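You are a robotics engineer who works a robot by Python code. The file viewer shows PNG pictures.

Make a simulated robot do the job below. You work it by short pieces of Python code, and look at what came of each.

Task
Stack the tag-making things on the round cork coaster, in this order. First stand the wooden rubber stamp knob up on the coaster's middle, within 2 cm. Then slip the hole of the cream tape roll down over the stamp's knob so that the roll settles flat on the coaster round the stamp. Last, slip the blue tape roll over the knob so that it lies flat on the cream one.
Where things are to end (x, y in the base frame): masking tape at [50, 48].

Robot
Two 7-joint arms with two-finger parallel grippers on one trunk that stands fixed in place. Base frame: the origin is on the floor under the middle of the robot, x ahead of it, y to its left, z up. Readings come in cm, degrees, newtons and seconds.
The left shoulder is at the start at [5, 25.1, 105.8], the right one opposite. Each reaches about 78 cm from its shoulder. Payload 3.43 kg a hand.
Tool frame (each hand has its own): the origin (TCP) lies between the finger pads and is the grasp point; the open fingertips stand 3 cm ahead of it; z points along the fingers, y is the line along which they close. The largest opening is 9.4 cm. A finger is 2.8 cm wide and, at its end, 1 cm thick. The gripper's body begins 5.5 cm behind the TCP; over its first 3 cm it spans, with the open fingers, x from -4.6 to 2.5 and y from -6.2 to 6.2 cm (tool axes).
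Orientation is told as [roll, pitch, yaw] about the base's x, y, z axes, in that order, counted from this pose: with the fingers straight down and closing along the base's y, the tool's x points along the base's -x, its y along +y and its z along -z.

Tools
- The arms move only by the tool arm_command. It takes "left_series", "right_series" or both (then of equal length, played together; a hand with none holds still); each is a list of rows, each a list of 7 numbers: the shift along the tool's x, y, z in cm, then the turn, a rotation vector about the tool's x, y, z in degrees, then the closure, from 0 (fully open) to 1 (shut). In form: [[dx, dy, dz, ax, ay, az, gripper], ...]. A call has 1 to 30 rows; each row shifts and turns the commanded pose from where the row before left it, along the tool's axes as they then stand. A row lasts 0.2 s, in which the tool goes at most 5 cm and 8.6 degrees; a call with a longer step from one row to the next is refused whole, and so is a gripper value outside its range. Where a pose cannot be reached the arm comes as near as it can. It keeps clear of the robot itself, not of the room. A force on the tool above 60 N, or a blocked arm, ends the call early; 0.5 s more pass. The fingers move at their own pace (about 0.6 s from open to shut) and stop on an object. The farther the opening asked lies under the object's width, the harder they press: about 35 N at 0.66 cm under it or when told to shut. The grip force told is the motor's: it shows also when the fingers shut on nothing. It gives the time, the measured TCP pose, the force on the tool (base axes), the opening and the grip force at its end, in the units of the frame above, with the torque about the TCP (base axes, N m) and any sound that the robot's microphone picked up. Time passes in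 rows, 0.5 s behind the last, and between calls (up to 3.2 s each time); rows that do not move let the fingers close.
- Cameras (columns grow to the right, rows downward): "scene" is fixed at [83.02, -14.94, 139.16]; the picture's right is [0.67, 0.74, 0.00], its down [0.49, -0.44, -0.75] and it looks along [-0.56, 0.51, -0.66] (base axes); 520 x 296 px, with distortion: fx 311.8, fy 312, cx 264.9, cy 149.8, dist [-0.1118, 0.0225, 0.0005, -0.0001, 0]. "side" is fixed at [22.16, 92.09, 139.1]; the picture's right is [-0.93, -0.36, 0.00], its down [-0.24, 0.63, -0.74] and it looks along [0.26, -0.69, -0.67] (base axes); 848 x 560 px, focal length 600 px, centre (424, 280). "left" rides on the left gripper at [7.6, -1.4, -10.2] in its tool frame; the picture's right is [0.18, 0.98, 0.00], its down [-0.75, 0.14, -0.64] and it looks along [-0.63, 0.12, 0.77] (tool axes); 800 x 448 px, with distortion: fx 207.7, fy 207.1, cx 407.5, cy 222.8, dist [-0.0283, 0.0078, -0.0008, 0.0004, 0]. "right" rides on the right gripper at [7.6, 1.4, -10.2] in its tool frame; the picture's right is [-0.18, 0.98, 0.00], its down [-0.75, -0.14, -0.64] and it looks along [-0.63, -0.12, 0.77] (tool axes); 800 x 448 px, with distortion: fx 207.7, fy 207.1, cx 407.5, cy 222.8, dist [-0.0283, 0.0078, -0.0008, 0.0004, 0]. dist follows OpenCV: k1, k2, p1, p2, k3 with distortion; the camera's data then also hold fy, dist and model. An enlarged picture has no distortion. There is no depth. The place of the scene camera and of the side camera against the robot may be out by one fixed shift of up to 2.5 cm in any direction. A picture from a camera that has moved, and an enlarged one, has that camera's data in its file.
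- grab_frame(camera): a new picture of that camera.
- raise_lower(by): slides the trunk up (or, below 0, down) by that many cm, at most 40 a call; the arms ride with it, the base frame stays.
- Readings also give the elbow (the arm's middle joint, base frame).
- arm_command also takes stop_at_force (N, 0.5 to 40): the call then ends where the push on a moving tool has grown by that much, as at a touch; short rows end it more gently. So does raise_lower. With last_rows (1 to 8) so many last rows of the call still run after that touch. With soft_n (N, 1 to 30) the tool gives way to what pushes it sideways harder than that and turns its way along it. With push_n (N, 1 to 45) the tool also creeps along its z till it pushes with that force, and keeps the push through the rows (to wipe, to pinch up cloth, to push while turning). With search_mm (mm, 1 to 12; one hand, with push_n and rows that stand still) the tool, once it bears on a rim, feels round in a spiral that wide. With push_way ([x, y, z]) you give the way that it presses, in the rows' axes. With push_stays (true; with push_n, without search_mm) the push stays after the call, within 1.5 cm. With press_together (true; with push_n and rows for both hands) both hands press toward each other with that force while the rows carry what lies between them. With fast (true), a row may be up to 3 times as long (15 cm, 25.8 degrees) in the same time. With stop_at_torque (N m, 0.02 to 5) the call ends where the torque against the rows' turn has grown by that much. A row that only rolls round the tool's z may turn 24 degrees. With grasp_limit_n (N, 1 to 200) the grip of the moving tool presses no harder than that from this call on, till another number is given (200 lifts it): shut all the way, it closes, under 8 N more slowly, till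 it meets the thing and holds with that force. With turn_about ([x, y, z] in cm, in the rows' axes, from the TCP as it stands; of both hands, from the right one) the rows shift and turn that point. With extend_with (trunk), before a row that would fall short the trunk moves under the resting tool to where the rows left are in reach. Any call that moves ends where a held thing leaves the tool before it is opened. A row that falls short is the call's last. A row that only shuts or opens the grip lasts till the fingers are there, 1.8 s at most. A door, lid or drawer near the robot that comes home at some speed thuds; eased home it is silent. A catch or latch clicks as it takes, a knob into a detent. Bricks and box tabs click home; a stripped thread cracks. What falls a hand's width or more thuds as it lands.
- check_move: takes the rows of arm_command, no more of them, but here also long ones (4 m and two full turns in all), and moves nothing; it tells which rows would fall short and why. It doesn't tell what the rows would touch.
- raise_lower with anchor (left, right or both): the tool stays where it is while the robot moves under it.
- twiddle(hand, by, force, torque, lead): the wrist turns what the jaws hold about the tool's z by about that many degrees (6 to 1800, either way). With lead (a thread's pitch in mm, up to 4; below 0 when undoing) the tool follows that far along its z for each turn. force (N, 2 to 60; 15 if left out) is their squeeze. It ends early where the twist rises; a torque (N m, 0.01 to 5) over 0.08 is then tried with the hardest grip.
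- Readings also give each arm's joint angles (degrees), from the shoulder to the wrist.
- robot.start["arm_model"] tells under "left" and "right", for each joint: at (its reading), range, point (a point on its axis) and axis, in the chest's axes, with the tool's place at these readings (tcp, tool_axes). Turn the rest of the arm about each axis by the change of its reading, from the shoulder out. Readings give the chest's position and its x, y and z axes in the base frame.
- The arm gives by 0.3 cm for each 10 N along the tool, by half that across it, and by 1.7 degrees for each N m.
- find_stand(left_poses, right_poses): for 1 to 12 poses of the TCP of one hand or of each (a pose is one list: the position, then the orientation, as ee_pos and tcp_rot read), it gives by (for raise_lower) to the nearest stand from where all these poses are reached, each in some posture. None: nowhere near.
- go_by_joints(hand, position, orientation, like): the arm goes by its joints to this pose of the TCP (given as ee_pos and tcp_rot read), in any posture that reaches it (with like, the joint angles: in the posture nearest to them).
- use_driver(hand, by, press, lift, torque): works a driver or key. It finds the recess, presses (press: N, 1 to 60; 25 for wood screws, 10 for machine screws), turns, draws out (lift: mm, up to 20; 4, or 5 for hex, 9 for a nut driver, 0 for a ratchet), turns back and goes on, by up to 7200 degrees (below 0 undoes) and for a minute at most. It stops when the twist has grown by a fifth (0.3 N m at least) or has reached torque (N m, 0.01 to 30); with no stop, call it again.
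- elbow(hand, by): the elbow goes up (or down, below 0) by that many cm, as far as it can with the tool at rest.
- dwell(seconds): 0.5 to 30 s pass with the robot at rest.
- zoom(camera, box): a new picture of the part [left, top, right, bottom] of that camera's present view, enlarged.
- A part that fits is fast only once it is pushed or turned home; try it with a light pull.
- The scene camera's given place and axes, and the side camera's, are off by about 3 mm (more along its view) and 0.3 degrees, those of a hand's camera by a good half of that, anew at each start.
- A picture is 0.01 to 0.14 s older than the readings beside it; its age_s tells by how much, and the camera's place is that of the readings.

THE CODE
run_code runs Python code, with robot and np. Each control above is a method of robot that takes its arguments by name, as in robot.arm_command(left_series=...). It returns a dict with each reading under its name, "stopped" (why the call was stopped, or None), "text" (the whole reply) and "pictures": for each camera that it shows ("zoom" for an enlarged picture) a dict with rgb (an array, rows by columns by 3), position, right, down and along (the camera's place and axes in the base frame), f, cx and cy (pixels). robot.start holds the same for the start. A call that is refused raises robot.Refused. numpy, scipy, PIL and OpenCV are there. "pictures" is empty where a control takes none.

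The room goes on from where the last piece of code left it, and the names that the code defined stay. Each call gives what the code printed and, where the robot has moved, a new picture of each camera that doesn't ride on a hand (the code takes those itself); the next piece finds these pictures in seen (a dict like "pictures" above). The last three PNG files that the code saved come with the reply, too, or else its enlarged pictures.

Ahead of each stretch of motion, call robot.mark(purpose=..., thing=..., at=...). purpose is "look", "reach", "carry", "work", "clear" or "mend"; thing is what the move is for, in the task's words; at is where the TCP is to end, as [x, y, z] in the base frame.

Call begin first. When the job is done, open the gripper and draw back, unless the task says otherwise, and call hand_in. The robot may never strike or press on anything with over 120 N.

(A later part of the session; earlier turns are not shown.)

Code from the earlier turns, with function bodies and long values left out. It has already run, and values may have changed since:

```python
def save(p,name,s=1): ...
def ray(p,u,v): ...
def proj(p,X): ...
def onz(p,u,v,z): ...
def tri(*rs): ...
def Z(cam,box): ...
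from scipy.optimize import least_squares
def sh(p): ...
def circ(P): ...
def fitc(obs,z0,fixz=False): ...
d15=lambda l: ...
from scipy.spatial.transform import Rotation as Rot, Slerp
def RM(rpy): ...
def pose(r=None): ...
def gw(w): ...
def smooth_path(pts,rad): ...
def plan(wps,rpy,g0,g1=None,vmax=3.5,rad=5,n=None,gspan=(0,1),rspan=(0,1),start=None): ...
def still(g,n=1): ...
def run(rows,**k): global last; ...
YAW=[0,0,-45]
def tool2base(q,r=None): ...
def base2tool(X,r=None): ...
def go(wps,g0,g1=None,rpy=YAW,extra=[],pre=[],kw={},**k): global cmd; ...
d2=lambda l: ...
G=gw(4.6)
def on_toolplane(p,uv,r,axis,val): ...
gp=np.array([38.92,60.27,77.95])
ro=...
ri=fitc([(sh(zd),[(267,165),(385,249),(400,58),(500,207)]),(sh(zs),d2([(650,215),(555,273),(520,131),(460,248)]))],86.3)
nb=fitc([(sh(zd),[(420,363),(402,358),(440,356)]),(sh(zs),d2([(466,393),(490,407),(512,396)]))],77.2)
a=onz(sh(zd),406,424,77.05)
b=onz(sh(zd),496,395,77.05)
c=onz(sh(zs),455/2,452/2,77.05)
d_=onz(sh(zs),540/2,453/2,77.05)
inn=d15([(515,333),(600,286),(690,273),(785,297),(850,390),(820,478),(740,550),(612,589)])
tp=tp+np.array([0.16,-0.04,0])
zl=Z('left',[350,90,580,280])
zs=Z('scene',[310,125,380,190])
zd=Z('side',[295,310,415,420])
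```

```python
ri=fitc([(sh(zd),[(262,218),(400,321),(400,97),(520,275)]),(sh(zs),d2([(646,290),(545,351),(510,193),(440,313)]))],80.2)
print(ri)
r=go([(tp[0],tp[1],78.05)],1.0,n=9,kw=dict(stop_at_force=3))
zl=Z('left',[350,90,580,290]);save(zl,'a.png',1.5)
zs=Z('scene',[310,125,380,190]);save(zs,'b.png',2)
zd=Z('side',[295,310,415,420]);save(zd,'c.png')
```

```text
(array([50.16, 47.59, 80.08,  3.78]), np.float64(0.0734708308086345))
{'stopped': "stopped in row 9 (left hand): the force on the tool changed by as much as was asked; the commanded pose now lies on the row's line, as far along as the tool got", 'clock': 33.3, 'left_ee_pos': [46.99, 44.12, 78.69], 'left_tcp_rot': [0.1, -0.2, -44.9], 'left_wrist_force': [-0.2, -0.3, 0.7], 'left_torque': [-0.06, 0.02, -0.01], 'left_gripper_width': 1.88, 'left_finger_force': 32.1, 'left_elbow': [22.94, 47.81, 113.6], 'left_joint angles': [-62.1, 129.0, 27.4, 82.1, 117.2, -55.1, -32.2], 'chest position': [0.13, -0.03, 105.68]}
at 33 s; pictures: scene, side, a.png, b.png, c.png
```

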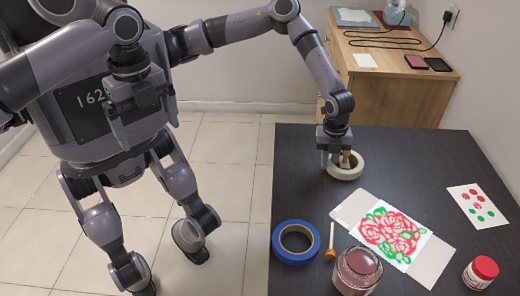

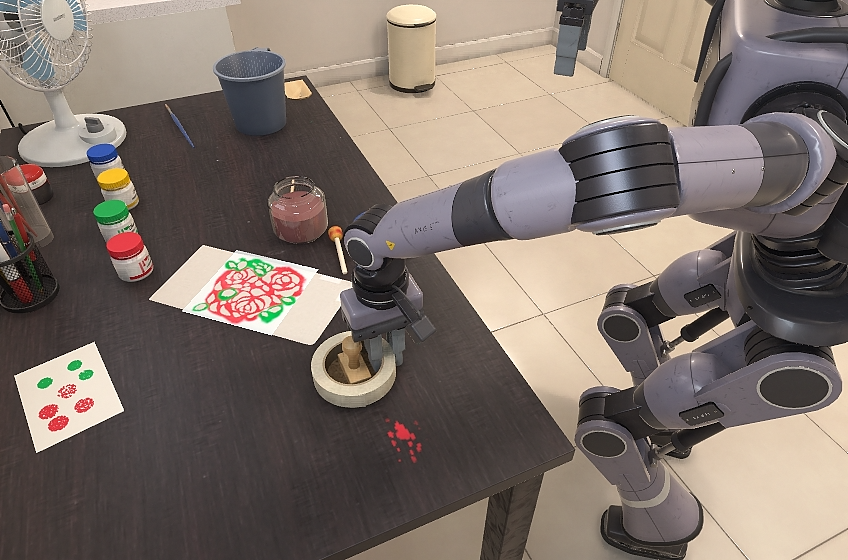

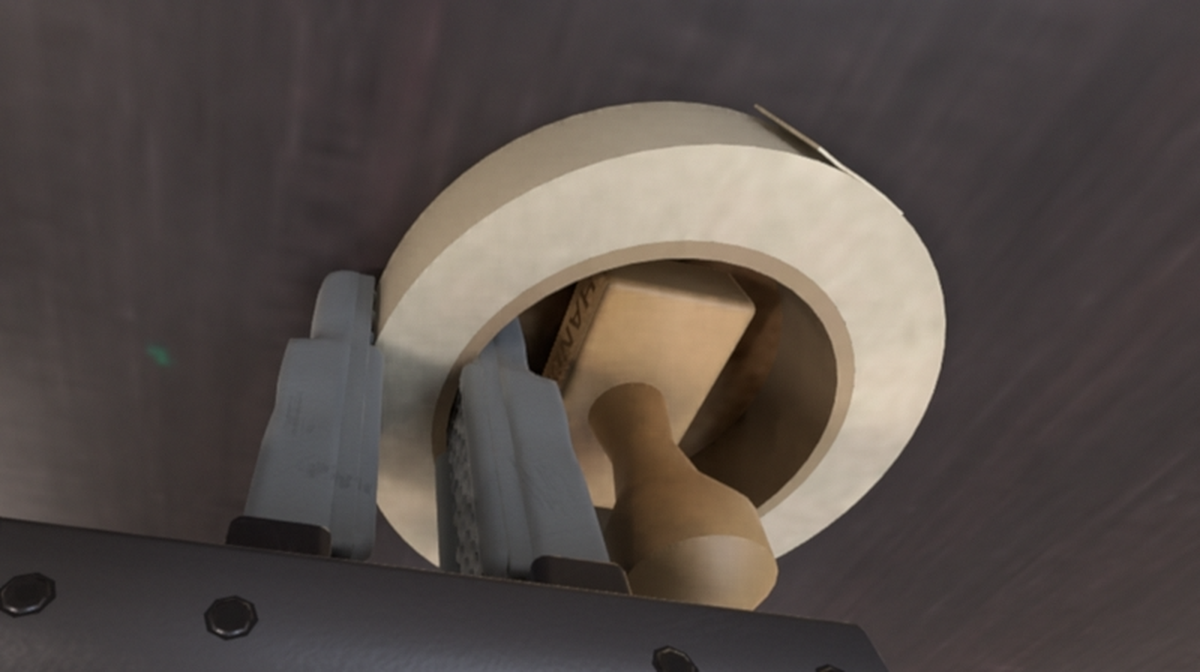

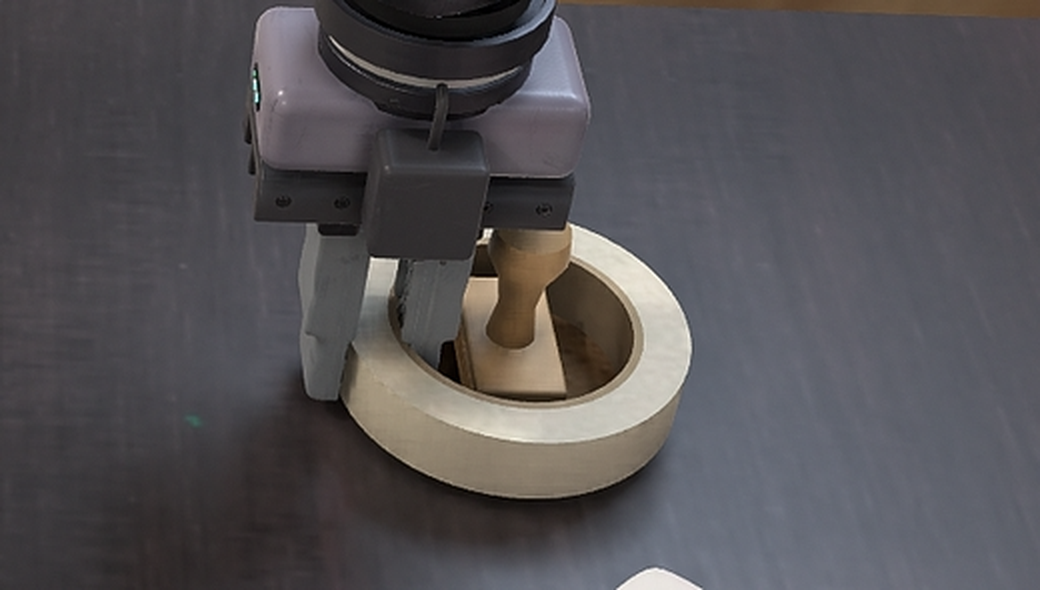

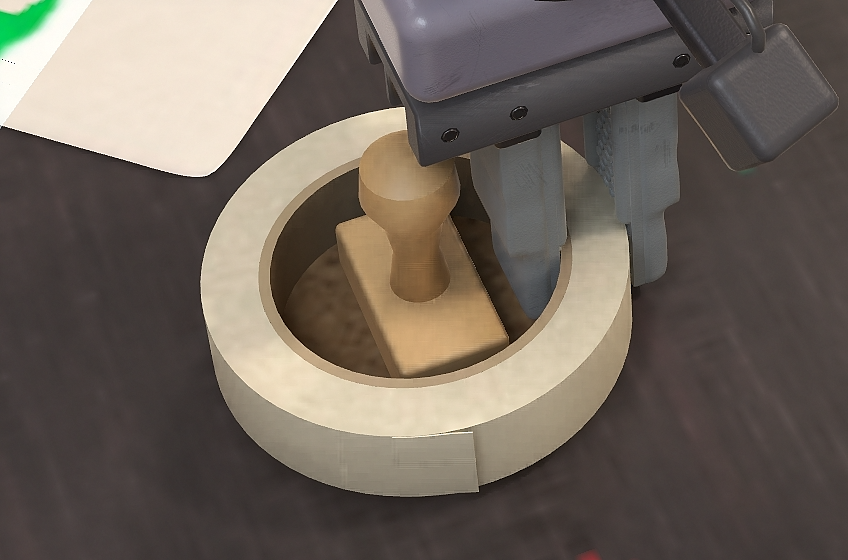

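```python
ri=fitc([(sh(zd),[(271,278),(410,378),(355,170),(520,338)]),(sh(zs),d2([(632,340),(535,402),(590,273),(430,364)]))],77.8)
ro=fitc([(sh(zd),[(201,288),(400,436),(400,107),(628,262),(260,392)]),(sh(zs),d2([(691,347),(540,443),(600,238),(400,402)]))],77.8)
print(ri,ro)
```

```text
(array([50.14, 47.65, 77.82,  3.77]), np.float64(0.06760435258791621)) (array([50.14, 47.53, 77.82,  5.6 ]), np.float64(0.06799247769963439))
at 33 s; pictures: none, as the robot has not moved
```

```python
G2=gw(2.75)
cmd=(np.array([46.99,44.1,78.6]),RM(YAW))
robot.mark(purpose='clear',thing='cream tape roll',at=[46.99,44.1,78.6])
r=run(still(G2,2))
zs=Z('scene',[310,125,380,190]);save(zs,'a.png',2)
gb=np.array([55.36,14.8,77.95])
wps=[(46.99,44.1,89.5),(gb[0],gb[1],88),(gb[0],gb[1],81.5)]
print(robot.check_move(left_series=plan(wps,YAW,G2,G,start=cmd,rad=3.5,gspan=(.3,.6)))['text'])
if 2.45<r['left_gripper_width']<3.2:
    robot.mark(purpose='reach',thing='blue tape roll',at=list(map(float,gb)))
    r=go(wps,G2,G,rad=3.5,vmax=3.3,gspan=(.3,.6))
    zl=Z('left',[350,90,580,280]);save(zl,'a.png',1.5)
    zs=Z('scene',[245,190,345,275]);save(zs,'b.png',2)
    zd=Z('side',[295,310,415,420]);save(zd,'c.png')
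```

```text
{'stopped': None, 'clock': 34.1, 'left_ee_pos': [46.98, 44.13, 78.67], 'left_tcp_rot': [0.1, -0.2, -44.9], 'left_wrist_force': [-0.9, -0.4, -0.4], 'left_torque': [-0.02, -0.01, 0.0], 'left_gripper_width': 2.77, 'left_finger_force': 0.1, 'left_elbow': [22.94, 47.81, 113.6], 'left_joint angles': [-62.1, 128.9, 27.5, 82.1, 117.2, -55.1, -32.2], 'chest position': [0.13, -0.03, 105.68]}
left hand would fall short: row 13, 14, 15, 16, 17, 18, 19 (row 13: joint 1, 2 at its end (1 is at the shoulder); short by 2.9 cm and 0.0 degrees; another posture of the arm reaches the last pose; with extend_with the robot looks for a place from which the rows are in reach)
{'stopped': None, 'clock': 37.1, 'left_ee_pos': [52.56, 24.87, 88.5], 'left_tcp_rot': [0.2, 0.2, -44.8], 'left_wrist_force': [-0.6, -0.7, 0.1], 'left_torque': [-0.01, 0.0, 0.0], 'left_gripper_width': 4.58, 'left_finger_force': 0.1, 'left_elbow': [28.88, 39.88, 115.04], 'left_joint angles': [-66.3, 147.0, 54.5, 79.4, 114.4, -73.6, -8.2], 'chest position': [-0.1, -0.05, 105.67]}
at 37 s; pictures: scene, side, a.png, b.png, c.png
```

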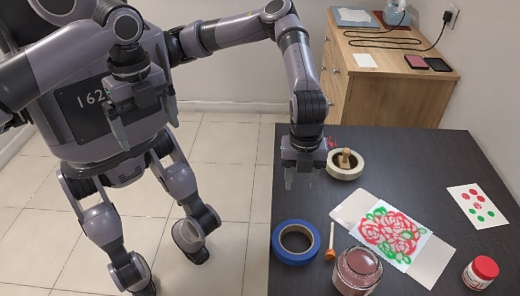

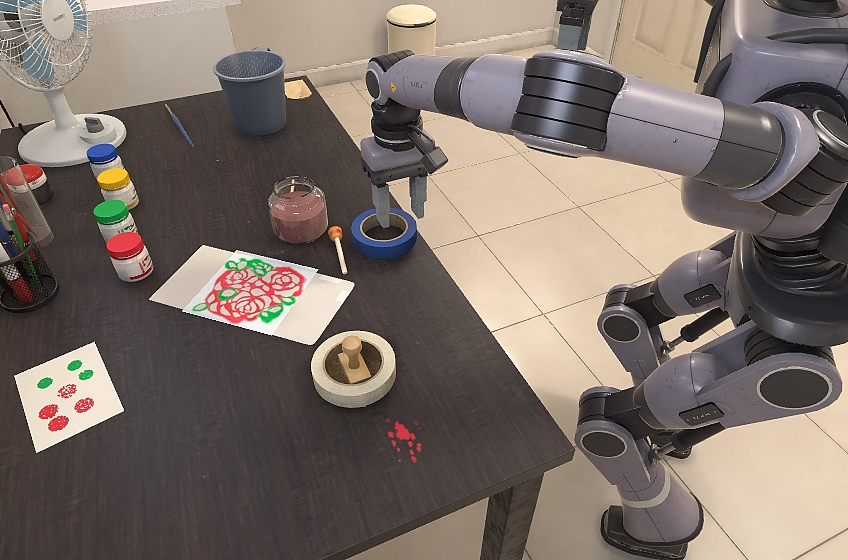

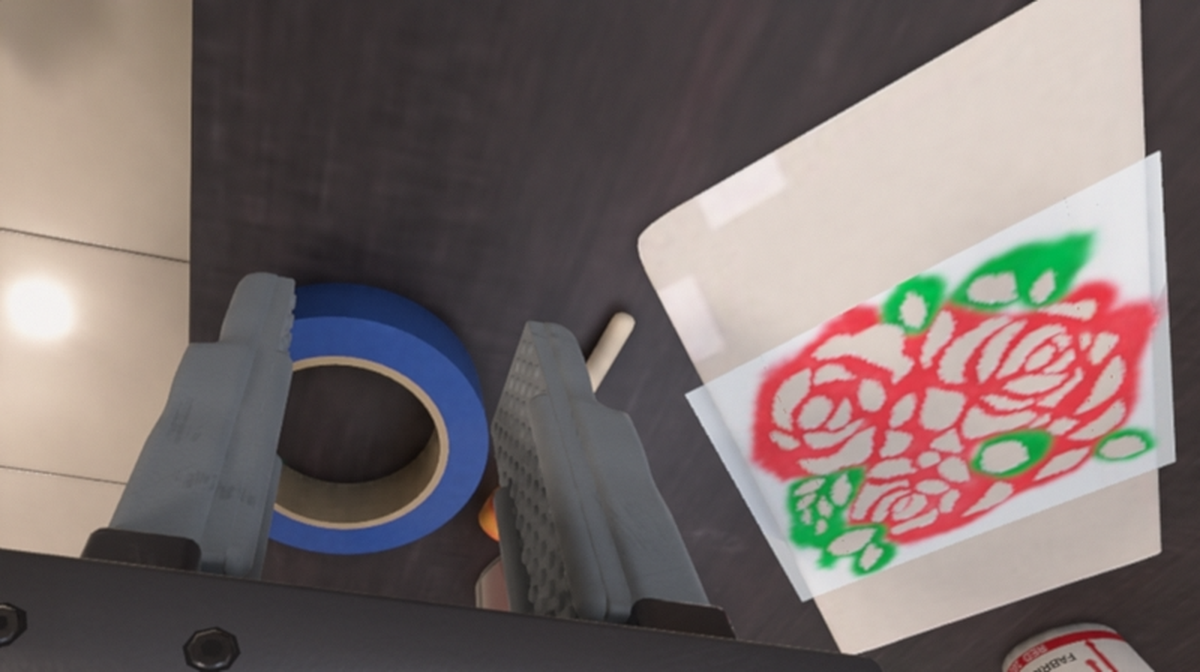

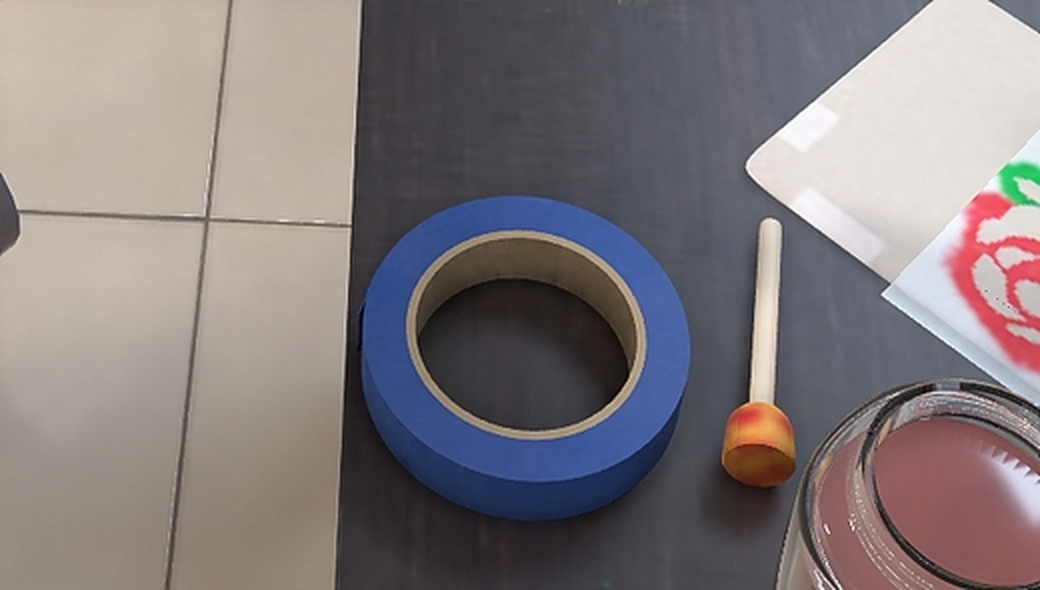

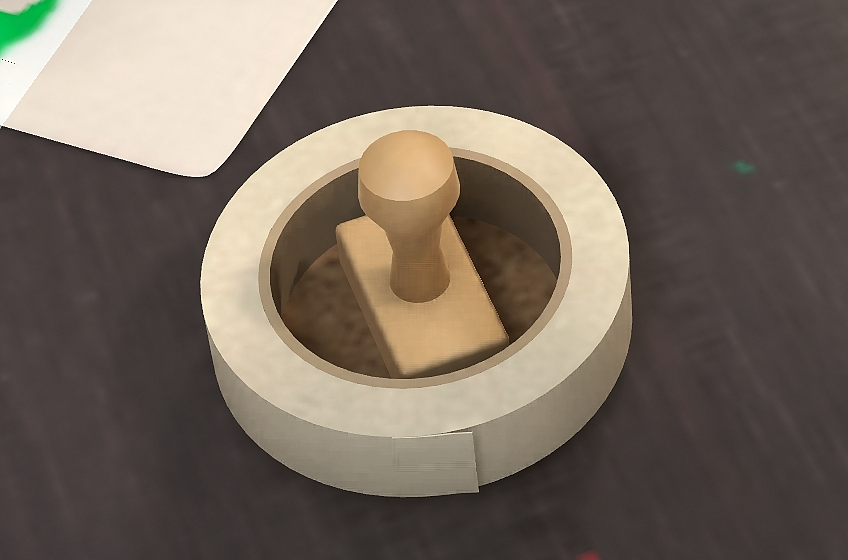

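```python
print(r['text'])
AM=robot.start['arm_model']['left']
def fk(q,chest=np.array([0,0.07,105.72])):
    R=np.eye(3);t=np.zeros(3);P=[]
    for i in range(7):
        p=np.array(AM['point'][i]);a=np.array(AM['axis'][i]);a=a/np.linalg.norm(a)
        P.append(R@p+t+chest)
        Ri=Rot.from_rotvec(a*np.radians(q[i]-AM['at'][i])).as_matrix()
        t=R@(p-Ri@p)+t;R=R@Ri
    return R@np.array(AM['tcp'])+t+chest,R@np.array(AM['tool_axes']).T,np.array(P)
q0=np.array(r['left_joint angles']);print(fk(q0)[0],fk(q0)[2][3])
lo,hi=np.array(AM['range']).T
def ik(p,R,q,w=1e-3,qref=None):
    qref=q if qref is None else qref
    def f(x):
        a,B,_=fk(x);return np.r_[a-p,Rot.from_matrix(R.T@B).as_rotvec(degrees=True)*0.3,w*(x-qref)]
    s=least_squares(f,np.clip(q,lo+2.1,hi-2.1),bounds=(lo+2,hi-2));return s.x,np.linalg.norm(s.fun[:6])
rng=np.random.default_rng(0);sol=[]
tgt=np.array([gb[0],gb[1],88.5])
for k in range(80):
    q,e=ik(tgt,RM(YAW),rng.uniform(lo,hi))
    if e<0.05: sol.append(q)
sol.sort(key=lambda q:(q[5]>0,q[0]))
for q in sol:
    T=np.array([fk(q0+(q-q0)*t)[0] for t in np.linspace(0,1,21)])
    print(np.round(q),fk(q)[2][3].round(),'minz',T[:,2].min().round(1),'maxdev',np.linalg.norm(T-T[0],axis=1).max().round())
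```

```text
clock: 37.1
left_ee_pos: [52.56, 24.87, 88.5]
left_tcp_rot: [0.2, 0.2, -44.8]
left_wrist_force: [-0.6, -0.7, 0.1]
left_torque: [-0.01, 0.0, 0.0]
left_gripper_width: 4.58
left_finger_force: 0.1
left_joint angles: [-66.3, 147.0, 54.5, 79.4, 114.4, -73.6, -8.2]
left_elbow: [28.88, 39.88, 115.04]
left hand out of reach, approached as far as the arm can: row 13 (row 13: joint 1, 2 at its end (1 is at the shoulder); short by 1.0 cm and 0.0 degrees)
right_ee_pos: [34.13, 0.27, 106.07]
right_tcp_rot: [0.0, 0.0, 0.0]
right_wrist_force: [-0.6, -0.2, 0.1]
right_torque: [0.02, -0.06, -0.01]
right_gripper_width: 9.42
right_finger_force: 0.1
right_joint angles: [112.7, 8.4, -77.5, 92.9, -66.0, 103.6, -90.1]
right_elbow: [32.27, -27.55, 117.4]
left joints allow a turn about the tool's z of: [160.0, -180.0]
trunk travel left (down, up): [-27.3, 15.9]
chest position: [-0.1, -0.05, 105.67]
chest axes: [[1.0, 0.0, 0.0002], [0.0, 1.0, 0.0001], [-0.0002, -0.0001, 1.0]]
[52.53 24.95 88.61] [ 29.14  40.02 115.05]
[  71.   13.  -48.   65.   55. -113.   -7.] [33. 30. 97.] minz 73.5 maxdev 44.0
[  71.   13.  -48.   65.   55. -113.   -7.] [33. 30. 97.] minz 73.5 maxdev 44.0
[  71.   13.  -48.   65.   55. -113.   -7.] [33. 30. 97.] minz 73.5 maxdev 44.0
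[  71.   13.  -48.   65.   55. -113.   -7.] [33. 30. 97.] minz 73.5 maxdev 44.0
[  71.   13.  -48.   65.   55. -113.   -7.] [33. 30. 97.] minz 73.5 maxdev 44.0
[  71.   13.  -48.   65.   55. -113.   -7.] [33. 30. 97.] minz 73.5 maxdev 44.0
[  71.   13.  -48.   65.   55. -113.   -7.] [33. 30. 97.] minz 73.5 maxdev 44.0
[  71.   13.  -48.   65.   55. -113.   -7.] [33. 30. 97.] minz 73.5 maxdev 44.0
[  73.   14.  -52.   65.   59. -111.   -5.] [33. 31. 98.] minz 73.8 maxdev 44.0
[  75.   15.  -56.   65.   63. -109.   -4.] [33. 31. 99.] minz 74.0 maxdev 43.0
[ 89.  20. -84.  65.  87. -95.  -0.] [ 34.  34. 105.] minz 74.7 maxdev 42.0
[ 96.  20. -97.  65.  97. -88.  -0.] [ 33.  34. 108.] minz 74.6 maxdev 41.0
[ 103.   19. -110.   65.  107.  -81.   -2.] [ 33.  33. 111.] minz 74.2 maxdev 40.0
[ 107.   17. -118.   65.  115.  -77.   -3.] [ 33.  32. 113.] minz 73.9 maxdev 40.0
[ 116.   10. -137.   65.  -46.   68.  170.] [ 32.  29. 117.] minz 81.6 maxdev 51.0
[ 116.   10. -137.   65.  -46.   68.  170.] [ 32.  29. 117.] minz 81.6 maxdev 51.0
[ 116.   10. -137.   65.  -46.   68.  170.] [ 32.  29. 117.] minz 81.6 maxdev 51.0
[ 117.    8. -142.   65.  -41.   66.  168.] [ 32.  28. 118.] minz 80.1 maxdev 51.0
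[ 118.    7. -145.   65.  -38.   65.  166.] [ 32.  28. 118.] minz 79.1 maxdev 51.0
[ 118.    7. -145.   65.  -38.   65.  166.] [ 32.  28. 118.] minz 79.1 maxdev 51.0
at 37 s; pictures: none, as the robot has not moved
```

```python
import time,itertools
t0=time.time()
cur=pose();print(robot.check_move(left_series=still(G,1))['text'])
print(robot.check_move(left_series=plan([(45,30,89)],YAW,G,start=cur))['text'])
print(time.time()-t0)
res={}
for via in [(32,42,88),(30,38,88),(28,42,88),(28,42,83),(26,38,86),(28,46,84),(24,42,86),(30,42,96),(26,42,96),(32,46,84)]:
    rows=plan([via,(gb[0],gb[1],88),(gb[0],gb[1],81.5)],YAW,G,start=cur,rad=3,vmax=4.2)
    tx=robot.check_move(left_series=rows)['text'];res[via]=tx
    print(via,len(rows),tx[:170])
print(time.time()-t0)
```

```text
every row is in reach
every row is in reach
0.22956466674804688
(32, 42, 88) 24 left hand would fall short: row 17, 18, 19, 20, 21, 22, 23 (row 17: joint 1, 2 at its end (1 is at the shoulder); short by 0.7 cm and 0.0 degrees; another posture of the 
(30, 38, 88) 23 left hand would fall short: row 17, 18, 19, 20, 21, 23 (row 17: joint 1, 2 at its end (1 is at the shoulder); short by 3.4 cm and 0.0 degrees; another posture of the arm 
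(28, 42, 88) 26 left hand would fall short: row 19, 20, 21, 22, 23, 24, 26 (row 19: joint 1, 2 at its end (1 is at the shoulder); short by 1.2 cm and 0.0 degrees; another posture of the 
(28, 42, 83) 26 left hand would fall short: row 19, 20, 21, 22, 23, 24, 25 (row 19: joint 1, 2 at its end (1 is at the shoulder); short by 1.2 cm and 0.0 degrees; another posture of the 
(26, 38, 86) 25 left hand would fall short: row 18, 19, 20, 21, 22, 23, 25 (row 18: joint 1, 2 at its end (1 is at the shoulder); short by 0.7 cm and 0.0 degrees; another posture of the 
(28, 46, 84) 28 left hand would fall short: row 21, 22, 23, 24, 25, 26, 28 (row 21: joint 1, 2 at its end (1 is at the shoulder); short by 2.1 cm and 0.0 degrees; another posture of the 
(24, 42, 86) 28 left hand would fall short: row 21, 22, 23, 24, 25, 26, 27 (row 21: joint 1, 2 at its end (1 is at the shoulder); short by 1.8 cm and 0.0 degrees; another posture of the 
(30, 42, 96) 26 left hand would fall short: row 19, 20, 21, 22, 23, 25 (row 19: joint 1, 2 at its end (1 is at the shoulder); short by 1.3 cm and 0.0 degrees; another posture of the arm 
(26, 42, 96) 28 left hand would fall short: row 21, 22, 23, 24, 25, 27 (row 21: joint 1, 2 at its end (1 is at the shoulder); short by 2.0 cm and 0.0 degrees; another posture of the arm 
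(32, 46, 84) 26 left hand would fall short: row 19, 20, 21, 22, 23, 24, 25 (row 19: joint 1, 2 at its end (1 is at the shoulder); short by 1.4 cm and 0.0 degrees; another posture of the 
3.0021817684173584
at 37 s; pictures: scene, side
```

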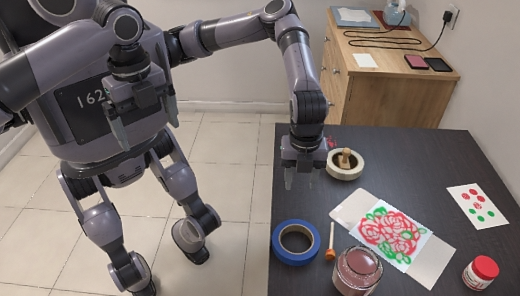

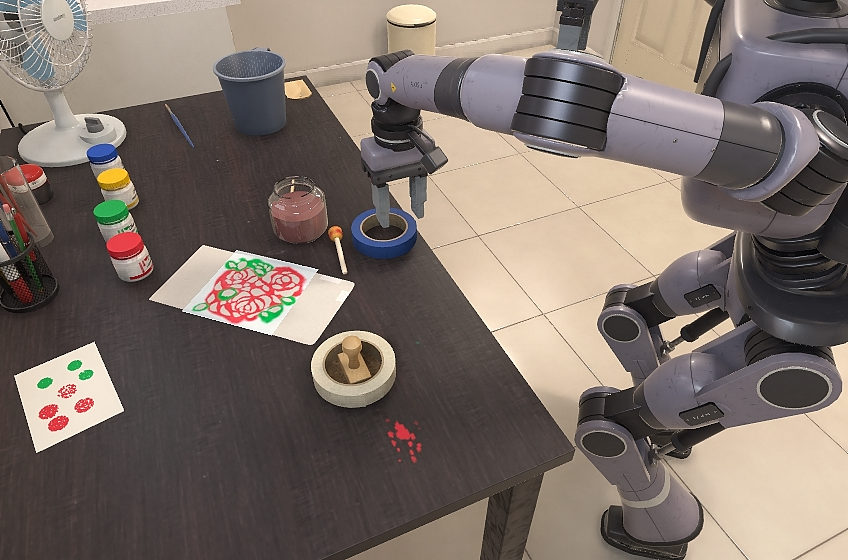

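```python
def track(q,p1,R,n=8):
    p0=fk(q)[0]
    for t in np.linspace(0,1,n+1)[1:]:
        q,e=ik(p0+(p1-p0)*t,R,q,w=2e-3)
    return q
def evalj(qa,qb):
    F=[fk(qa+(qb-qa)*t) for t in np.linspace(0,1,31)]
    T=np.array([f[0] for f in F]);a,b=T[0],T[-1]
    u=np.clip((T-a)@(b-a)/((b-a)@(b-a)),0,1)
    dev=np.linalg.norm(T-a-u[:,None]*(b-a),axis=1).max()
    tilt=max(np.degrees(np.arccos(-f[1][2,2].clip(-1,1))) for f in F)
    return dict(dev=round(dev,1),minz=round(T[:,2].min(),1),tilt=round(tilt),L=round(np.linalg.norm(np.diff(T,axis=0),axis=1).sum()),stack=round(np.linalg.norm(T-[50,47.6,82.5],axis=1).min(),1)),T
qT=[ik(np.array([gb[0],gb[1],88.]),RM(YAW),np.array(s,float))[0] for s in ([89,20,-84,65,87,-95,0],[103,19,-110,65,107,-81,-2])]
for via in [(44,32,93),(40,35,93),(37,37,92),(34,39,90),(34,39,95),(32,40,90),(30,38,90),(30,38,95),(34,33,92),(28,33,92)]:
    qa=track(q0,np.array(via,float),RM(YAW))
    print(via,qa.round())
    for qb in qT: print('    ',{k:float(v) for k,v in evalj(qa,qb)[0].items()})
```

```text
(44, 32, 93) [-51. 127.  50. 102. 111. -79.  -7.]
     {'dev': 23.0, 'minz': 77.1, 'tilt': 30.0, 'L': 77.0, 'stack': 9.7}
     {'dev': 21.1, 'minz': 77.1, 'tilt': 39.0, 'L': 74.0, 'stack': 10.4}
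(40, 35, 93) [-46. 116.  48. 110. 107. -83.  -7.]
     {'dev': 16.3, 'minz': 77.9, 'tilt': 31.0, 'L': 64.0, 'stack': 10.6}
     {'dev': 14.4, 'minz': 78.0, 'tilt': 40.0, 'L': 62.0, 'stack': 11.8}
(37, 37, 92) [-43. 108.  47. 116. 102. -86.  -7.]
     {'dev': 13.5, 'minz': 78.2, 'tilt': 32.0, 'L': 56.0, 'stack': 12.0}
     {'dev': 12.4, 'minz': 78.4, 'tilt': 41.0, 'L': 55.0, 'stack': 13.7}
(34, 39, 90) [-42.  98.  46. 121.  97. -90.  -9.]
     {'dev': 11.7, 'minz': 78.0, 'tilt': 32.0, 'L': 51.0, 'stack': 14.1}
     {'dev': 11.0, 'minz': 78.3, 'tilt': 41.0, 'L': 51.0, 'stack': 16.1}
(34, 39, 95) [-37.  99.  49. 119. 103. -97.  -9.]
     {'dev': 12.7, 'minz': 80.3, 'tilt': 33.0, 'L': 51.0, 'stack': 13.1}
     {'dev': 11.1, 'minz': 80.9, 'tilt': 42.0, 'L': 51.0, 'stack': 15.4}
(32, 40, 90) [-41.  91.  47. 124.  94. -95. -10.]
     {'dev': 10.9, 'minz': 78.5, 'tilt': 33.0, 'L': 48.0, 'stack': 15.4}
     {'dev': 10.4, 'minz': 79.0, 'tilt': 42.0, 'L': 49.0, 'stack': 17.6}
(30, 38, 90) [-40.  90.  48. 130.  95. -96.  -5.]
     {'dev': 10.0, 'minz': 79.4, 'tilt': 33.0, 'L': 46.0, 'stack': 16.8}
     {'dev': 10.1, 'minz': 80.0, 'tilt': 42.0, 'L': 48.0, 'stack': 19.5}
(30, 38, 95) [ -34.   92.   52.  128.  103. -103.   -4.]
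     {'dev': 10.4, 'minz': 82.0, 'tilt': 35.0, 'L': 47.0, 'stack': 15.9}
     {'dev': 8.8, 'minz': 82.7, 'tilt': 44.0, 'L': 48.0, 'stack': 18.9}
(34, 33, 92) [-42. 109.  47. 125. 103. -85.   3.]
     {'dev': 13.4, 'minz': 79.6, 'tilt': 32.0, 'L': 53.0, 'stack': 13.0}
     {'dev': 11.2, 'minz': 79.9, 'tilt': 41.0, 'L': 51.0, 'stack': 15.5}
(28, 33, 92) [-37.  96.  48. 138. 102. -94.   8.]
     {'dev': 10.1, 'minz': 81.7, 'tilt': 33.0, 'L': 45.0, 'stack': 17.5}
     {'dev': 8.7, 'minz': 82.1, 'tilt': 43.0, 'L': 46.0, 'stack': 21.1}
at 37 s; pictures: none, as the robot has not moved
```

```python
def ikj1(p,R,q,j1):
    def f(x):
        a,B,_=fk(x);return np.r_[a-p,Rot.from_matrix(R.T@B).as_rotvec(degrees=True)*0.3,0.05*(x[0]-j1)]
    s=least_squares(f,np.clip(q,lo+2.1,hi-2.1),bounds=(lo+2,hi-2));return s.x,np.linalg.norm(s.fun)
print('A: straight from here')
for via in [(40,33,92),(36,36,92),(33,38,90),(33,38,95),(31,39,92),(32,34,92)]:
    for j1 in (40,65,90):
        qb,e=ikj1(np.array(via,float),RM(YAW),np.array([j1,75,-j1+5,118,95,-95,-8.]),j1)
        print(via,qb.round(),round(e,2),{k:float(v) for k,v in evalj(q0,qb)[0].items()})
print('B: rows back, then joints')
for via in [(35,38,92),(32,39,92)]:
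    qa=track(q0,np.array(via,float),RM(YAW));print(via,qa.round())
    for end in [(35,37,92),(38,34,92),(42,30,92)]:
        for j1 in (65,90):
            qb,e=ikj1(np.array(end,float),RM(YAW),np.array([j1,75,-j1+5,118,95,-95,-8.]),j1)
            print('   ',end,qb.round(),round(e,2),{k:float(v) for k,v in evalj(qa,qb)[0].items()})
```

```text
A: straight from here
(40, 33, 92) [  61.   61.  -43.  112.   84. -113.   -0.] 1.1 {'dev': 21.7, 'minz': 88.6, 'tilt': 12.0, 'L': 64.0, 'stack': 15.2}
(40, 33, 92) [  65.   61.  -48.  112.   86. -112.    0.] 0.0 {'dev': 22.1, 'minz': 88.6, 'tilt': 12.0, 'L': 65.0, 'stack': 15.3}
(40, 33, 92) [  90.   67.  -80.  112.   94. -100.    0.] 0.0 {'dev': 23.8, 'minz': 88.6, 'tilt': 14.0, 'L': 70.0, 'stack': 15.0}
(36, 36, 92) [  49.   69.  -32.  119.   87. -113.   -2.] 0.53 {'dev': 16.3, 'minz': 88.6, 'tilt': 12.0, 'L': 55.0, 'stack': 15.5}
(36, 36, 92) [  65.   74.  -51.  119.   91. -107.   -2.] 0.0 {'dev': 17.7, 'minz': 88.6, 'tilt': 14.0, 'L': 58.0, 'stack': 15.9}
(36, 36, 92) [ 90.  77. -79. 119.  95. -99.  -2.] 0.0 {'dev': 20.0, 'minz': 88.6, 'tilt': 15.0, 'L': 65.0, 'stack': 16.3}
(33, 38, 90) [  40.   80.  -29.  124.   90. -104.   -5.] 0.0 {'dev': 14.7, 'minz': 88.6, 'tilt': 13.0, 'L': 50.0, 'stack': 15.3}
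(33, 38, 90) [ 65.  84. -57. 124.  93. -98.  -5.] 0.0 {'dev': 17.0, 'minz': 88.6, 'tilt': 16.0, 'L': 57.0, 'stack': 15.9}
(33, 38, 90) [ 90.  85. -83. 124.  94. -96.  -6.] 0.0 {'dev': 19.4, 'minz': 88.6, 'tilt': 17.0, 'L': 64.0, 'stack': 16.3}
(33, 38, 95) [  47.   77.  -25.  123.   95. -113.   -4.] 0.47 {'dev': 13.1, 'minz': 88.6, 'tilt': 12.0, 'L': 49.0, 'stack': 16.6}
(33, 38, 95) [  65.   81.  -45.  122.   97. -109.   -4.] 0.0 {'dev': 14.4, 'minz': 88.6, 'tilt': 13.0, 'L': 53.0, 'stack': 16.9}
(33, 38, 95) [  90.   83.  -72.  122.  100. -105.   -5.] 0.0 {'dev': 16.7, 'minz': 88.6, 'tilt': 15.0, 'L': 60.0, 'stack': 17.2}
(31, 39, 92) [  40.   88.  -28.  127.   96. -101.   -7.] 0.0 {'dev': 13.5, 'minz': 88.6, 'tilt': 13.0, 'L': 46.0, 'stack': 16.1}
(31, 39, 92) [  65.   89.  -53.  127.   97. -100.   -7.] 0.0 {'dev': 15.8, 'minz': 88.6, 'tilt': 16.0, 'L': 54.0, 'stack': 16.6}
(31, 39, 92) [ 90.  89. -78. 127.  97. -99.  -7.] 0.0 {'dev': 17.8, 'minz': 88.6, 'tilt': 18.0, 'L': 61.0, 'stack': 16.9}
(32, 34, 92) [  44.   71.  -26.  129.   92. -113.    5.] 0.22 {'dev': 16.1, 'minz': 88.6, 'tilt': 11.0, 'L': 51.0, 'stack': 15.6}
(32, 34, 92) [  65.   78.  -51.  129.   95. -105.    5.] 0.0 {'dev': 17.9, 'minz': 88.6, 'tilt': 13.0, 'L': 55.0, 'stack': 16.1}
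(32, 34, 92) [ 90.  80. -78. 129.  98. -99.   4.] 0.0 {'dev': 20.2, 'minz': 88.6, 'tilt': 15.0, 'L': 62.0, 'stack': 16.4}
B: rows back, then joints
(35, 38, 92) [-41. 102.  47. 119. 100. -90.  -7.]
    (35, 37, 92) [  65.   77.  -51.  120.   93. -105.   -4.] 0.0 {'dev': 4.5, 'minz': 91.0, 'tilt': 3.0, 'L': 11.0, 'stack': 20.1}
    (35, 37, 92) [ 90.  80. -79. 120.  96. -99.  -4.] 0.0 {'dev': 4.4, 'minz': 90.7, 'tilt': 5.0, 'L': 11.0, 'stack': 20.1}
    (38, 34, 92) [  65.   67.  -49.  116.   89. -110.    0.] 0.0 {'dev': 4.9, 'minz': 89.9, 'tilt': 6.0, 'L': 16.0, 'stack': 19.0}
    (38, 34, 92) [  90.   71.  -79.  116.   95. -100.    0.] 0.0 {'dev': 4.2, 'minz': 89.6, 'tilt': 9.0, 'L': 15.0, 'stack': 19.2}
    (42, 30, 92) [  68.   54.  -51.  108.   84. -113.    3.] 0.15 {'dev': 5.7, 'minz': 88.1, 'tilt': 10.0, 'L': 24.0, 'stack': 17.2}
    (42, 30, 92) [  90.   60.  -80.  108.   93. -100.    3.] 0.0 {'dev': 4.5, 'minz': 88.1, 'tilt': 14.0, 'L': 22.0, 'stack': 17.8}
(32, 39, 92) [-38.  94.  48. 125.  98. -96.  -8.]
    (35, 37, 92) [  65.   77.  -51.  120.   93. -105.   -4.] 0.0 {'dev': 1.6, 'minz': 91.0, 'tilt': 4.0, 'L': 7.0, 'stack': 20.7}
    (35, 37, 92) [ 90.  80. -79. 120.  96. -99.  -4.] 0.0 {'dev': 1.2, 'minz': 90.8, 'tilt': 5.0, 'L': 7.0, 'stack': 20.7}
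    (38, 34, 92) [  65.   67.  -49.  116.   89. -110.    0.] 0.0 {'dev': 2.3, 'minz': 89.9, 'tilt': 7.0, 'L': 13.0, 'stack': 19.7}
    (38, 34, 92) [  90.   71.  -79.  116.   95. -100.    0.] 0.0 {'dev': 2.2, 'minz': 89.8, 'tilt': 9.0, 'L': 12.0, 'stack': 20.2}
    (42, 30, 92) [  68.   54.  -51.  108.   84. -113.    3.] 0.15 {'dev': 4.1, 'minz': 88.3, 'tilt': 11.0, 'L': 20.0, 'stack': 18.2}
    (42, 30, 92) [  90.   60.  -80.  108.   93. -100.    3.] 0.0 {'dev': 3.6, 'minz': 88.4, 'tilt': 14.0, 'L': 19.0, 'stack': 19.2}
at 37 s; pictures: none, as the robot has not moved
```

```python
cmd=pose()
robot.mark(purpose='mend',thing='blue tape roll',at=[38,34,92])
r=go([(33,39,92)],G,vmax=4)
try:
    last=robot.go_by_joints(hand='left',position=[38,34,92],orientation=YAW,like=[90,71,-79,116,95,-100,0])
    print(last['text'])
    cmd=(np.array([38,34,92.]),RM(YAW))
    rows=plan([(gb[0],gb[1],88),(gb[0],gb[1],78)],YAW,G,start=cmd,rad=4,vmax=3.5)
    print(robot.check_move(left_series=rows)['text'])
except robot.Refused as e: print('refused',e)
```

```text
{'stopped': None, 'clock': 39.5, 'left_ee_pos': [32.91, 38.97, 91.88], 'left_tcp_rot': [-0.2, -0.4, -44.8], 'left_wrist_force': [0.0, -0.1, 0.2], 'left_torque': [0.0, -0.01, 0.02], 'left_gripper_width': 4.58, 'left_finger_force': 0.2, 'left_elbow': [8.26, 54.46, 108.67], 'left_joint angles': [-29.7, 96.1, 38.0, 122.6, 99.2, -93.6, -8.6], 'chest position': [-0.09, -0.04, 105.69]}
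clock: 43.8
left_ee_pos: [38.01, 33.96, 92.03]
left_tcp_rot: [-0.2, -0.2, -45.1]
left_wrist_force: [-0.7, 0.2, 0.5]
left_torque: [0.02, 0.01, 0.0]
left_gripper_width: 4.58
left_finger_force: 0.0
left_joint angles: [-29.9, 123.7, 25.7, 115.7, 113.5, -70.5, -7.4]
left_elbow: [15.33, 49.64, 119.62]
right_ee_pos: [34.14, 0.29, 106.06]
right_tcp_rot: [0.0, 0.0, 0.0]
right_wrist_force: [0.3, 0.0, 0.4]
right_torque: [0.0, 0.05, 0.0]
right_gripper_width: 9.42
right_finger_force: 0.0
right_joint angles: [112.6, 8.5, -77.6, 93.1, -66.1, 103.5, -90.1]
right_elbow: [32.26, -27.61, 117.03]
trunk travel left (down, up): [-27.3, 15.9]
chest position: [-0.1, -0.11, 105.79]
chest axes: [[1.0, 0.0, 0.0], [0.0, 1.0, -0.0001], [0.0, 0.0001, 1.0]]
left hand would fall short: row 8, 9, 10, 11, 12, 13, 14 (row 8: joint 1, 2 at its end (1 is at the shoulder); short by 1.6 cm and 0.0 degrees; another posture of the arm reaches the last pose; with extend_with the robot looks for a place from which the rows are in reach)
at 44 s; pictures: scene, side
```

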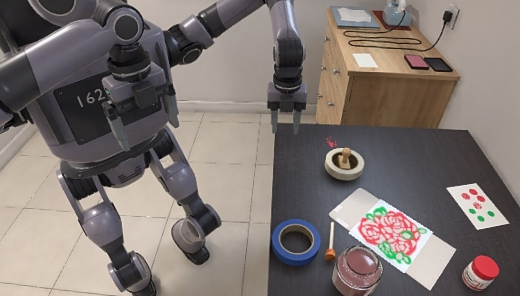

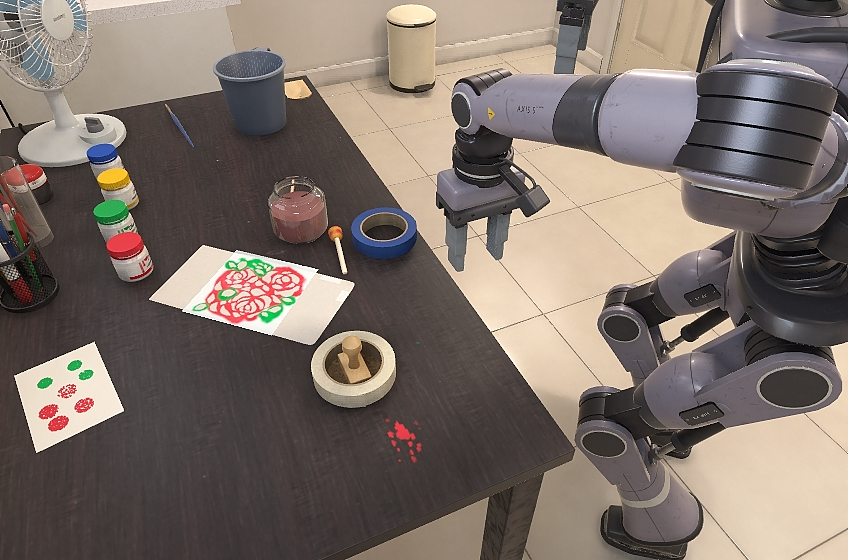

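```python
qa=np.array(last['left_joint angles'])
for end in [(55.4,14.8,88),(55.4,14.8,92),(55.4,14.8,98),(55.4,14.8,104),(50,16,92),(46,15,92),(46,15,98)]:
    for j1 in (80,95,110,125):
        qb,e=ikj1(np.array(end,float),RM(YAW),np.array([j1,20,-j1,70,95,-90,0.]),j1)
        if e<0.1: print(end,qb.round(),{k:float(v) for k,v in evalj(qa,qb)[0].items()})
print(robot.find_stand(left_poses=[[55.36,14.8,78,0,0,-45],[47,44.1,81,0,0,-45]])['text'])
# other sides of the roll in the present posture
for yaw in (0,30,55,80):
    R=RM([0,0,yaw]);g_=np.array([58.6,18.1,78])+4.62*R[:,1]
    rows=plan([(g_[0],g_[1],86),g_],[0,0,yaw],G,start=cmd,rad=4,vmax=3.5)
    print(yaw,g_,robot.check_move(left_series=rows)['text'][:150])
```

```text
(55.4, 14.8, 88) [  80.   18.  -69.   65.   73. -102.   -2.] {'dev': 15.4, 'minz': 78.9, 'tilt': 25.0, 'L': 61.0, 'stack': 9.0}
(55.4, 14.8, 88) [ 95.  20. -97.  65.  96. -88.  -0.] {'dev': 13.5, 'minz': 78.9, 'tilt': 34.0, 'L': 57.0, 'stack': 10.8}
(55.4, 14.8, 88) [ 110.   15. -126.   65.  122.  -73.   -6.] {'dev': 12.3, 'minz': 78.4, 'tilt': 46.0, 'L': 58.0, 'stack': 13.0}
(55.4, 14.8, 92) [  80.   16.  -59.   64.   68. -110.   -3.] {'dev': 15.5, 'minz': 81.1, 'tilt': 24.0, 'L': 62.0, 'stack': 7.9}
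(55.4, 14.8, 92) [ 95.  20. -88.  64.  93. -95.  -1.] {'dev': 13.3, 'minz': 81.1, 'tilt': 32.0, 'L': 58.0, 'stack': 10.0}
(55.4, 14.8, 92) [ 110.   17. -117.   64.  117.  -81.   -4.] {'dev': 11.7, 'minz': 80.6, 'tilt': 43.0, 'L': 57.0, 'stack': 12.2}
(55.4, 14.8, 98) [  95.   17.  -75.   60.   86. -107.   -2.] {'dev': 14.0, 'minz': 83.9, 'tilt': 31.0, 'L': 60.0, 'stack': 8.6}
(55.4, 14.8, 98) [ 110.   17. -105.   60.  111.  -92.   -4.] {'dev': 11.9, 'minz': 83.3, 'tilt': 41.0, 'L': 58.0, 'stack': 11.0}
(55.4, 14.8, 98) [ 125.    8. -139.   60.  142.  -78.  -15.] {'dev': 13.4, 'minz': 81.9, 'tilt': 55.0, 'L': 61.0, 'stack': 14.0}
(55.4, 14.8, 104) [ 110.   15.  -92.   53.  104. -104.   -6.] {'dev': 13.1, 'minz': 85.3, 'tilt': 39.0, 'L': 62.0, 'stack': 9.5}
(55.4, 14.8, 104) [ 125.    9. -129.   53.  136.  -90.  -14.] {'dev': 12.3, 'minz': 83.5, 'tilt': 52.0, 'L': 62.0, 'stack': 12.7}
(50, 16, 92) [  80.   26.  -65.   84.   78. -109.    9.] {'dev': 11.9, 'minz': 83.6, 'tilt': 23.0, 'L': 50.0, 'stack': 12.1}
(50, 16, 92) [ 95.  30. -87.  84.  94. -95.  10.] {'dev': 10.7, 'minz': 84.0, 'tilt': 29.0, 'L': 48.0, 'stack': 13.1}
(50, 16, 92) [ 110.   28. -110.   84.  109.  -82.    7.] {'dev': 9.5, 'minz': 84.1, 'tilt': 37.0, 'L': 47.0, 'stack': 14.1}
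(50, 16, 92) [ 125.   19. -135.   84.  130.  -67.   -2.] {'dev': 8.9, 'minz': 84.1, 'tilt': 49.0, 'L': 50.0, 'stack': 15.5}
(46, 15, 92) [  80.   30.  -66.   95.   82. -109.   17.] {'dev': 10.2, 'minz': 84.6, 'tilt': 23.0, 'L': 46.0, 'stack': 14.8}
(46, 15, 92) [ 95.  33. -87.  95.  95. -95.  18.] {'dev': 9.3, 'minz': 85.3, 'tilt': 28.0, 'L': 44.0, 'stack': 15.2}
(46, 15, 92) [ 110.   31. -107.   95.  107.  -82.   15.] {'dev': 8.4, 'minz': 85.7, 'tilt': 36.0, 'L': 43.0, 'stack': 15.7}
(46, 15, 92) [ 125.   24. -128.   95.  122.  -68.    9.] {'dev': 7.2, 'minz': 86.0, 'tilt': 45.0, 'L': 45.0, 'stack': 16.5}
(46, 15, 98) [  95.   30.  -76.   92.   95. -107.   18.] {'dev': 9.4, 'minz': 88.0, 'tilt': 28.0, 'L': 45.0, 'stack': 15.3}
(46, 15, 98) [110.  31. -96.  92. 107. -94.  15.] {'dev': 8.6, 'minz': 88.3, 'tilt': 35.0, 'L': 43.0, 'stack': 15.8}
(46, 15, 98) [ 125.   27. -118.   92.  121.  -81.    9.] {'dev': 7.6, 'minz': 88.3, 'tilt': 42.0, 'L': 44.0, 'stack': 16.4}
by: -10.0
0 [58.6  22.72 78.  ] left hand would fall short: row 8, 9, 10, 11, 12, 13 (row 8: joint 1, 2 at its end (1 is at the shoulder); short by 1.5 cm and 2.0 degrees; another po
30 [56.29 22.1  78.  ] left hand would fall short: row 9, 10, 11, 12, 13, 14 (row 9: joint 1, 2 at its end (1 is at the shoulder); short by 1.8 cm and 4.0 degrees; another p
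55 [54.82 20.75 78.  ] left hand would fall short: row 13, 14, 15, 16, 17, 18, 20 (row 13: joint 1, 2 at its end (1 is at the shoulder); short by 2.2 cm and 7.0 degrees; ano
80 [54.05 18.9  78.  ] left hand would fall short: row 15, 16, 17, 18, 19, 20, 21, 22, 23, 25 (row 15: joint 1, 2 at its end (1 is at the shoulder); short by 0.8 cm and 3.0
at 44 s; pictures: scene, side
```

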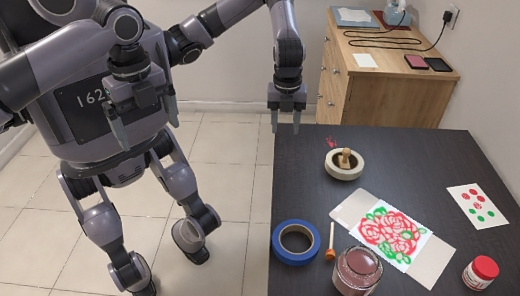

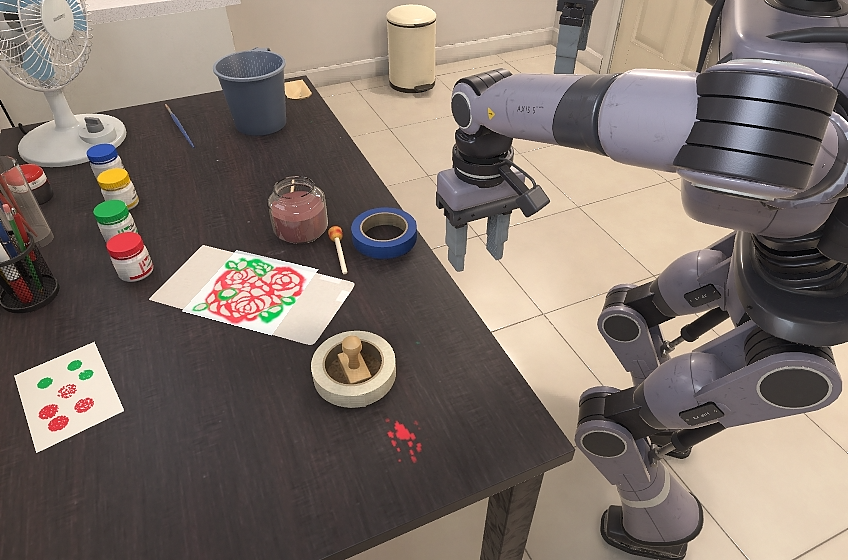

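```python
end=np.array([47.5,14.5,98.5])
for j1 in (100,115,130):
    qb,e=ikj1(end,RM(YAW),np.array([j1,28,-j1+10,90,105,-90,15.]),j1);print(qb.round(),{k:float(v) for k,v in evalj(qa,qb)[0].items()})
qb,e=ikj1(end,RM(YAW),np.array([112,28,-100,90,105,-90,15.]),112)
robot.mark(purpose='reach',thing='blue tape roll',at=list(map(float,gb)))
try:
    last=robot.go_by_joints(hand='left',position=list(map(float,end)),orientation=YAW,like=[float(x) for x in qb])
    print(last['text'])
    cmd=(end.copy(),RM(YAW))
    rows=plan([(gb[0],gb[1],88),(gb[0],gb[1],78)],YAW,G,start=cmd,rad=4,vmax=3.5)
    print(robot.check_move(left_series=rows)['text'])
except robot.Refused as e: print('refused',e)
```

```text
[ 100.   28.  -82.   87.   98. -103.   15.] {'dev': 9.6, 'minz': 87.8, 'tilt': 31.0, 'L': 46.0, 'stack': 14.6}
[ 115.   28. -104.   87.  112.  -90.   11.] {'dev': 8.7, 'minz': 87.9, 'tilt': 38.0, 'L': 45.0, 'stack': 15.3}
[ 130.   21. -127.   87.  129.  -77.    3.] {'dev': 7.5, 'minz': 87.8, 'tilt': 47.0, 'L': 47.0, 'stack': 16.2}
clock: 48.9
left_ee_pos: [47.53, 14.5, 98.53]
left_tcp_rot: [-0.1, 0.1, -45.2]
left_wrist_force: [0.9, 0.4, 0.0]
left_torque: [-0.01, 0.0, 0.03]
left_gripper_width: 4.58
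left_finger_force: 0.1
left_joint angles: [110.4, 28.7, -97.0, 86.5, 107.8, -94.1, 12.1]
left_elbow: [30.55, 37.58, 115.02]
right_ee_pos: [34.14, 0.27, 106.05]
right_tcp_rot: [0.0, 0.0, 0.0]
right_wrist_force: [-0.3, -0.4, -0.2]
right_torque: [-0.01, 0.0, -0.01]
right_gripper_width: 9.42
right_finger_force: 0.0
right_joint angles: [112.5, 8.4, -77.3, 93.0, -66.3, 103.7, -90.0]
right_elbow: [32.47, -27.4, 117.39]
trunk travel left (down, up): [-27.3, 15.9]
chest position: [-0.1, -0.13, 105.76]
chest axes: [[1.0, 0.0, 0.0], [0.0, 1.0, 0.0001], [0.0, -0.0001, 1.0]]
every row is in reach
at 49 s; pictures: scene, side
```

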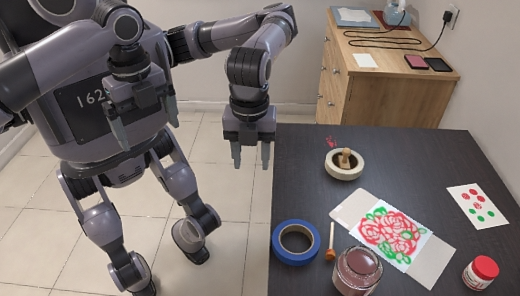

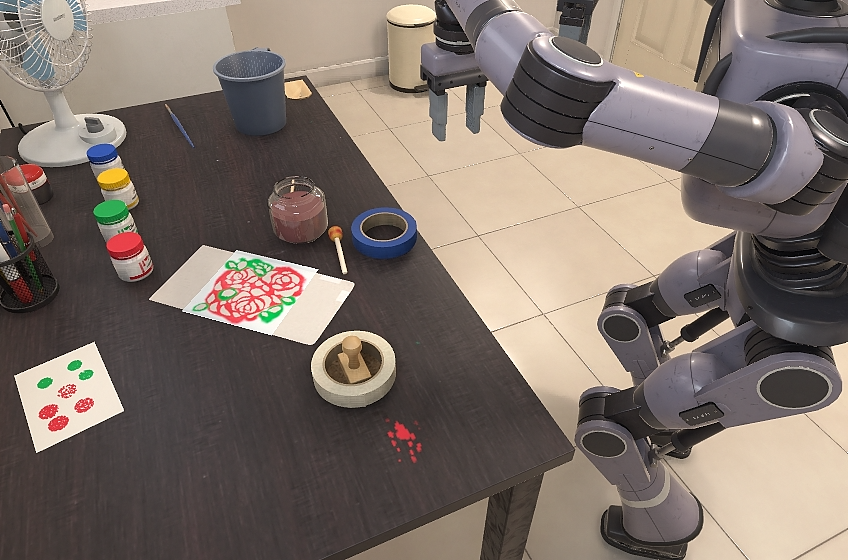

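```python
rows=[];st=cmd
for q,n in [((gb[0],gb[1],88),3),((gb[0],gb[1],78),3),((gb[0],gb[1],89),3),((47,44.1,89),10),((47,44.1,80.7),4),((47,44.1,92),3)]:
    rows+=plan([q],YAW,G,n=n,start=st);st=(np.array(q),RM(YAW))
tx=robot.check_move(left_series=rows)['text'];print(tx)
if tx.startswith('every row'):
    r=go([(gb[0],gb[1],87),(gb[0],gb[1],81.8)],G,rad=4,vmax=3.3)
    zl=Z('left',[350,90,580,280]);save(zl,'a.png',1.5)
    zs=Z('scene',[245,185,345,275]);save(zs,'b.png',2)
    zd=Z('side',[330,170,450,275]);save(zd,'c.png')
```

```text
every row is in reach
{'stopped': None, 'clock': 51.2, 'left_ee_pos': [55.21, 14.79, 81.81], 'left_tcp_rot': [-0.1, 0.1, -45.2], 'left_wrist_force': [-0.5, 0.4, 0.5], 'left_torque': [-0.03, -0.02, -0.03], 'left_gripper_width': 4.58, 'left_finger_force': 0.1, 'left_elbow': [33.84, 33.37, 105.98], 'left_joint angles': [91.5, 19.5, -103.4, 64.7, 97.2, -79.1, -0.9], 'chest position': [-0.1, -0.12, 105.75]}
at 51 s; pictures: scene, side, a.png, b.png, c.png
```

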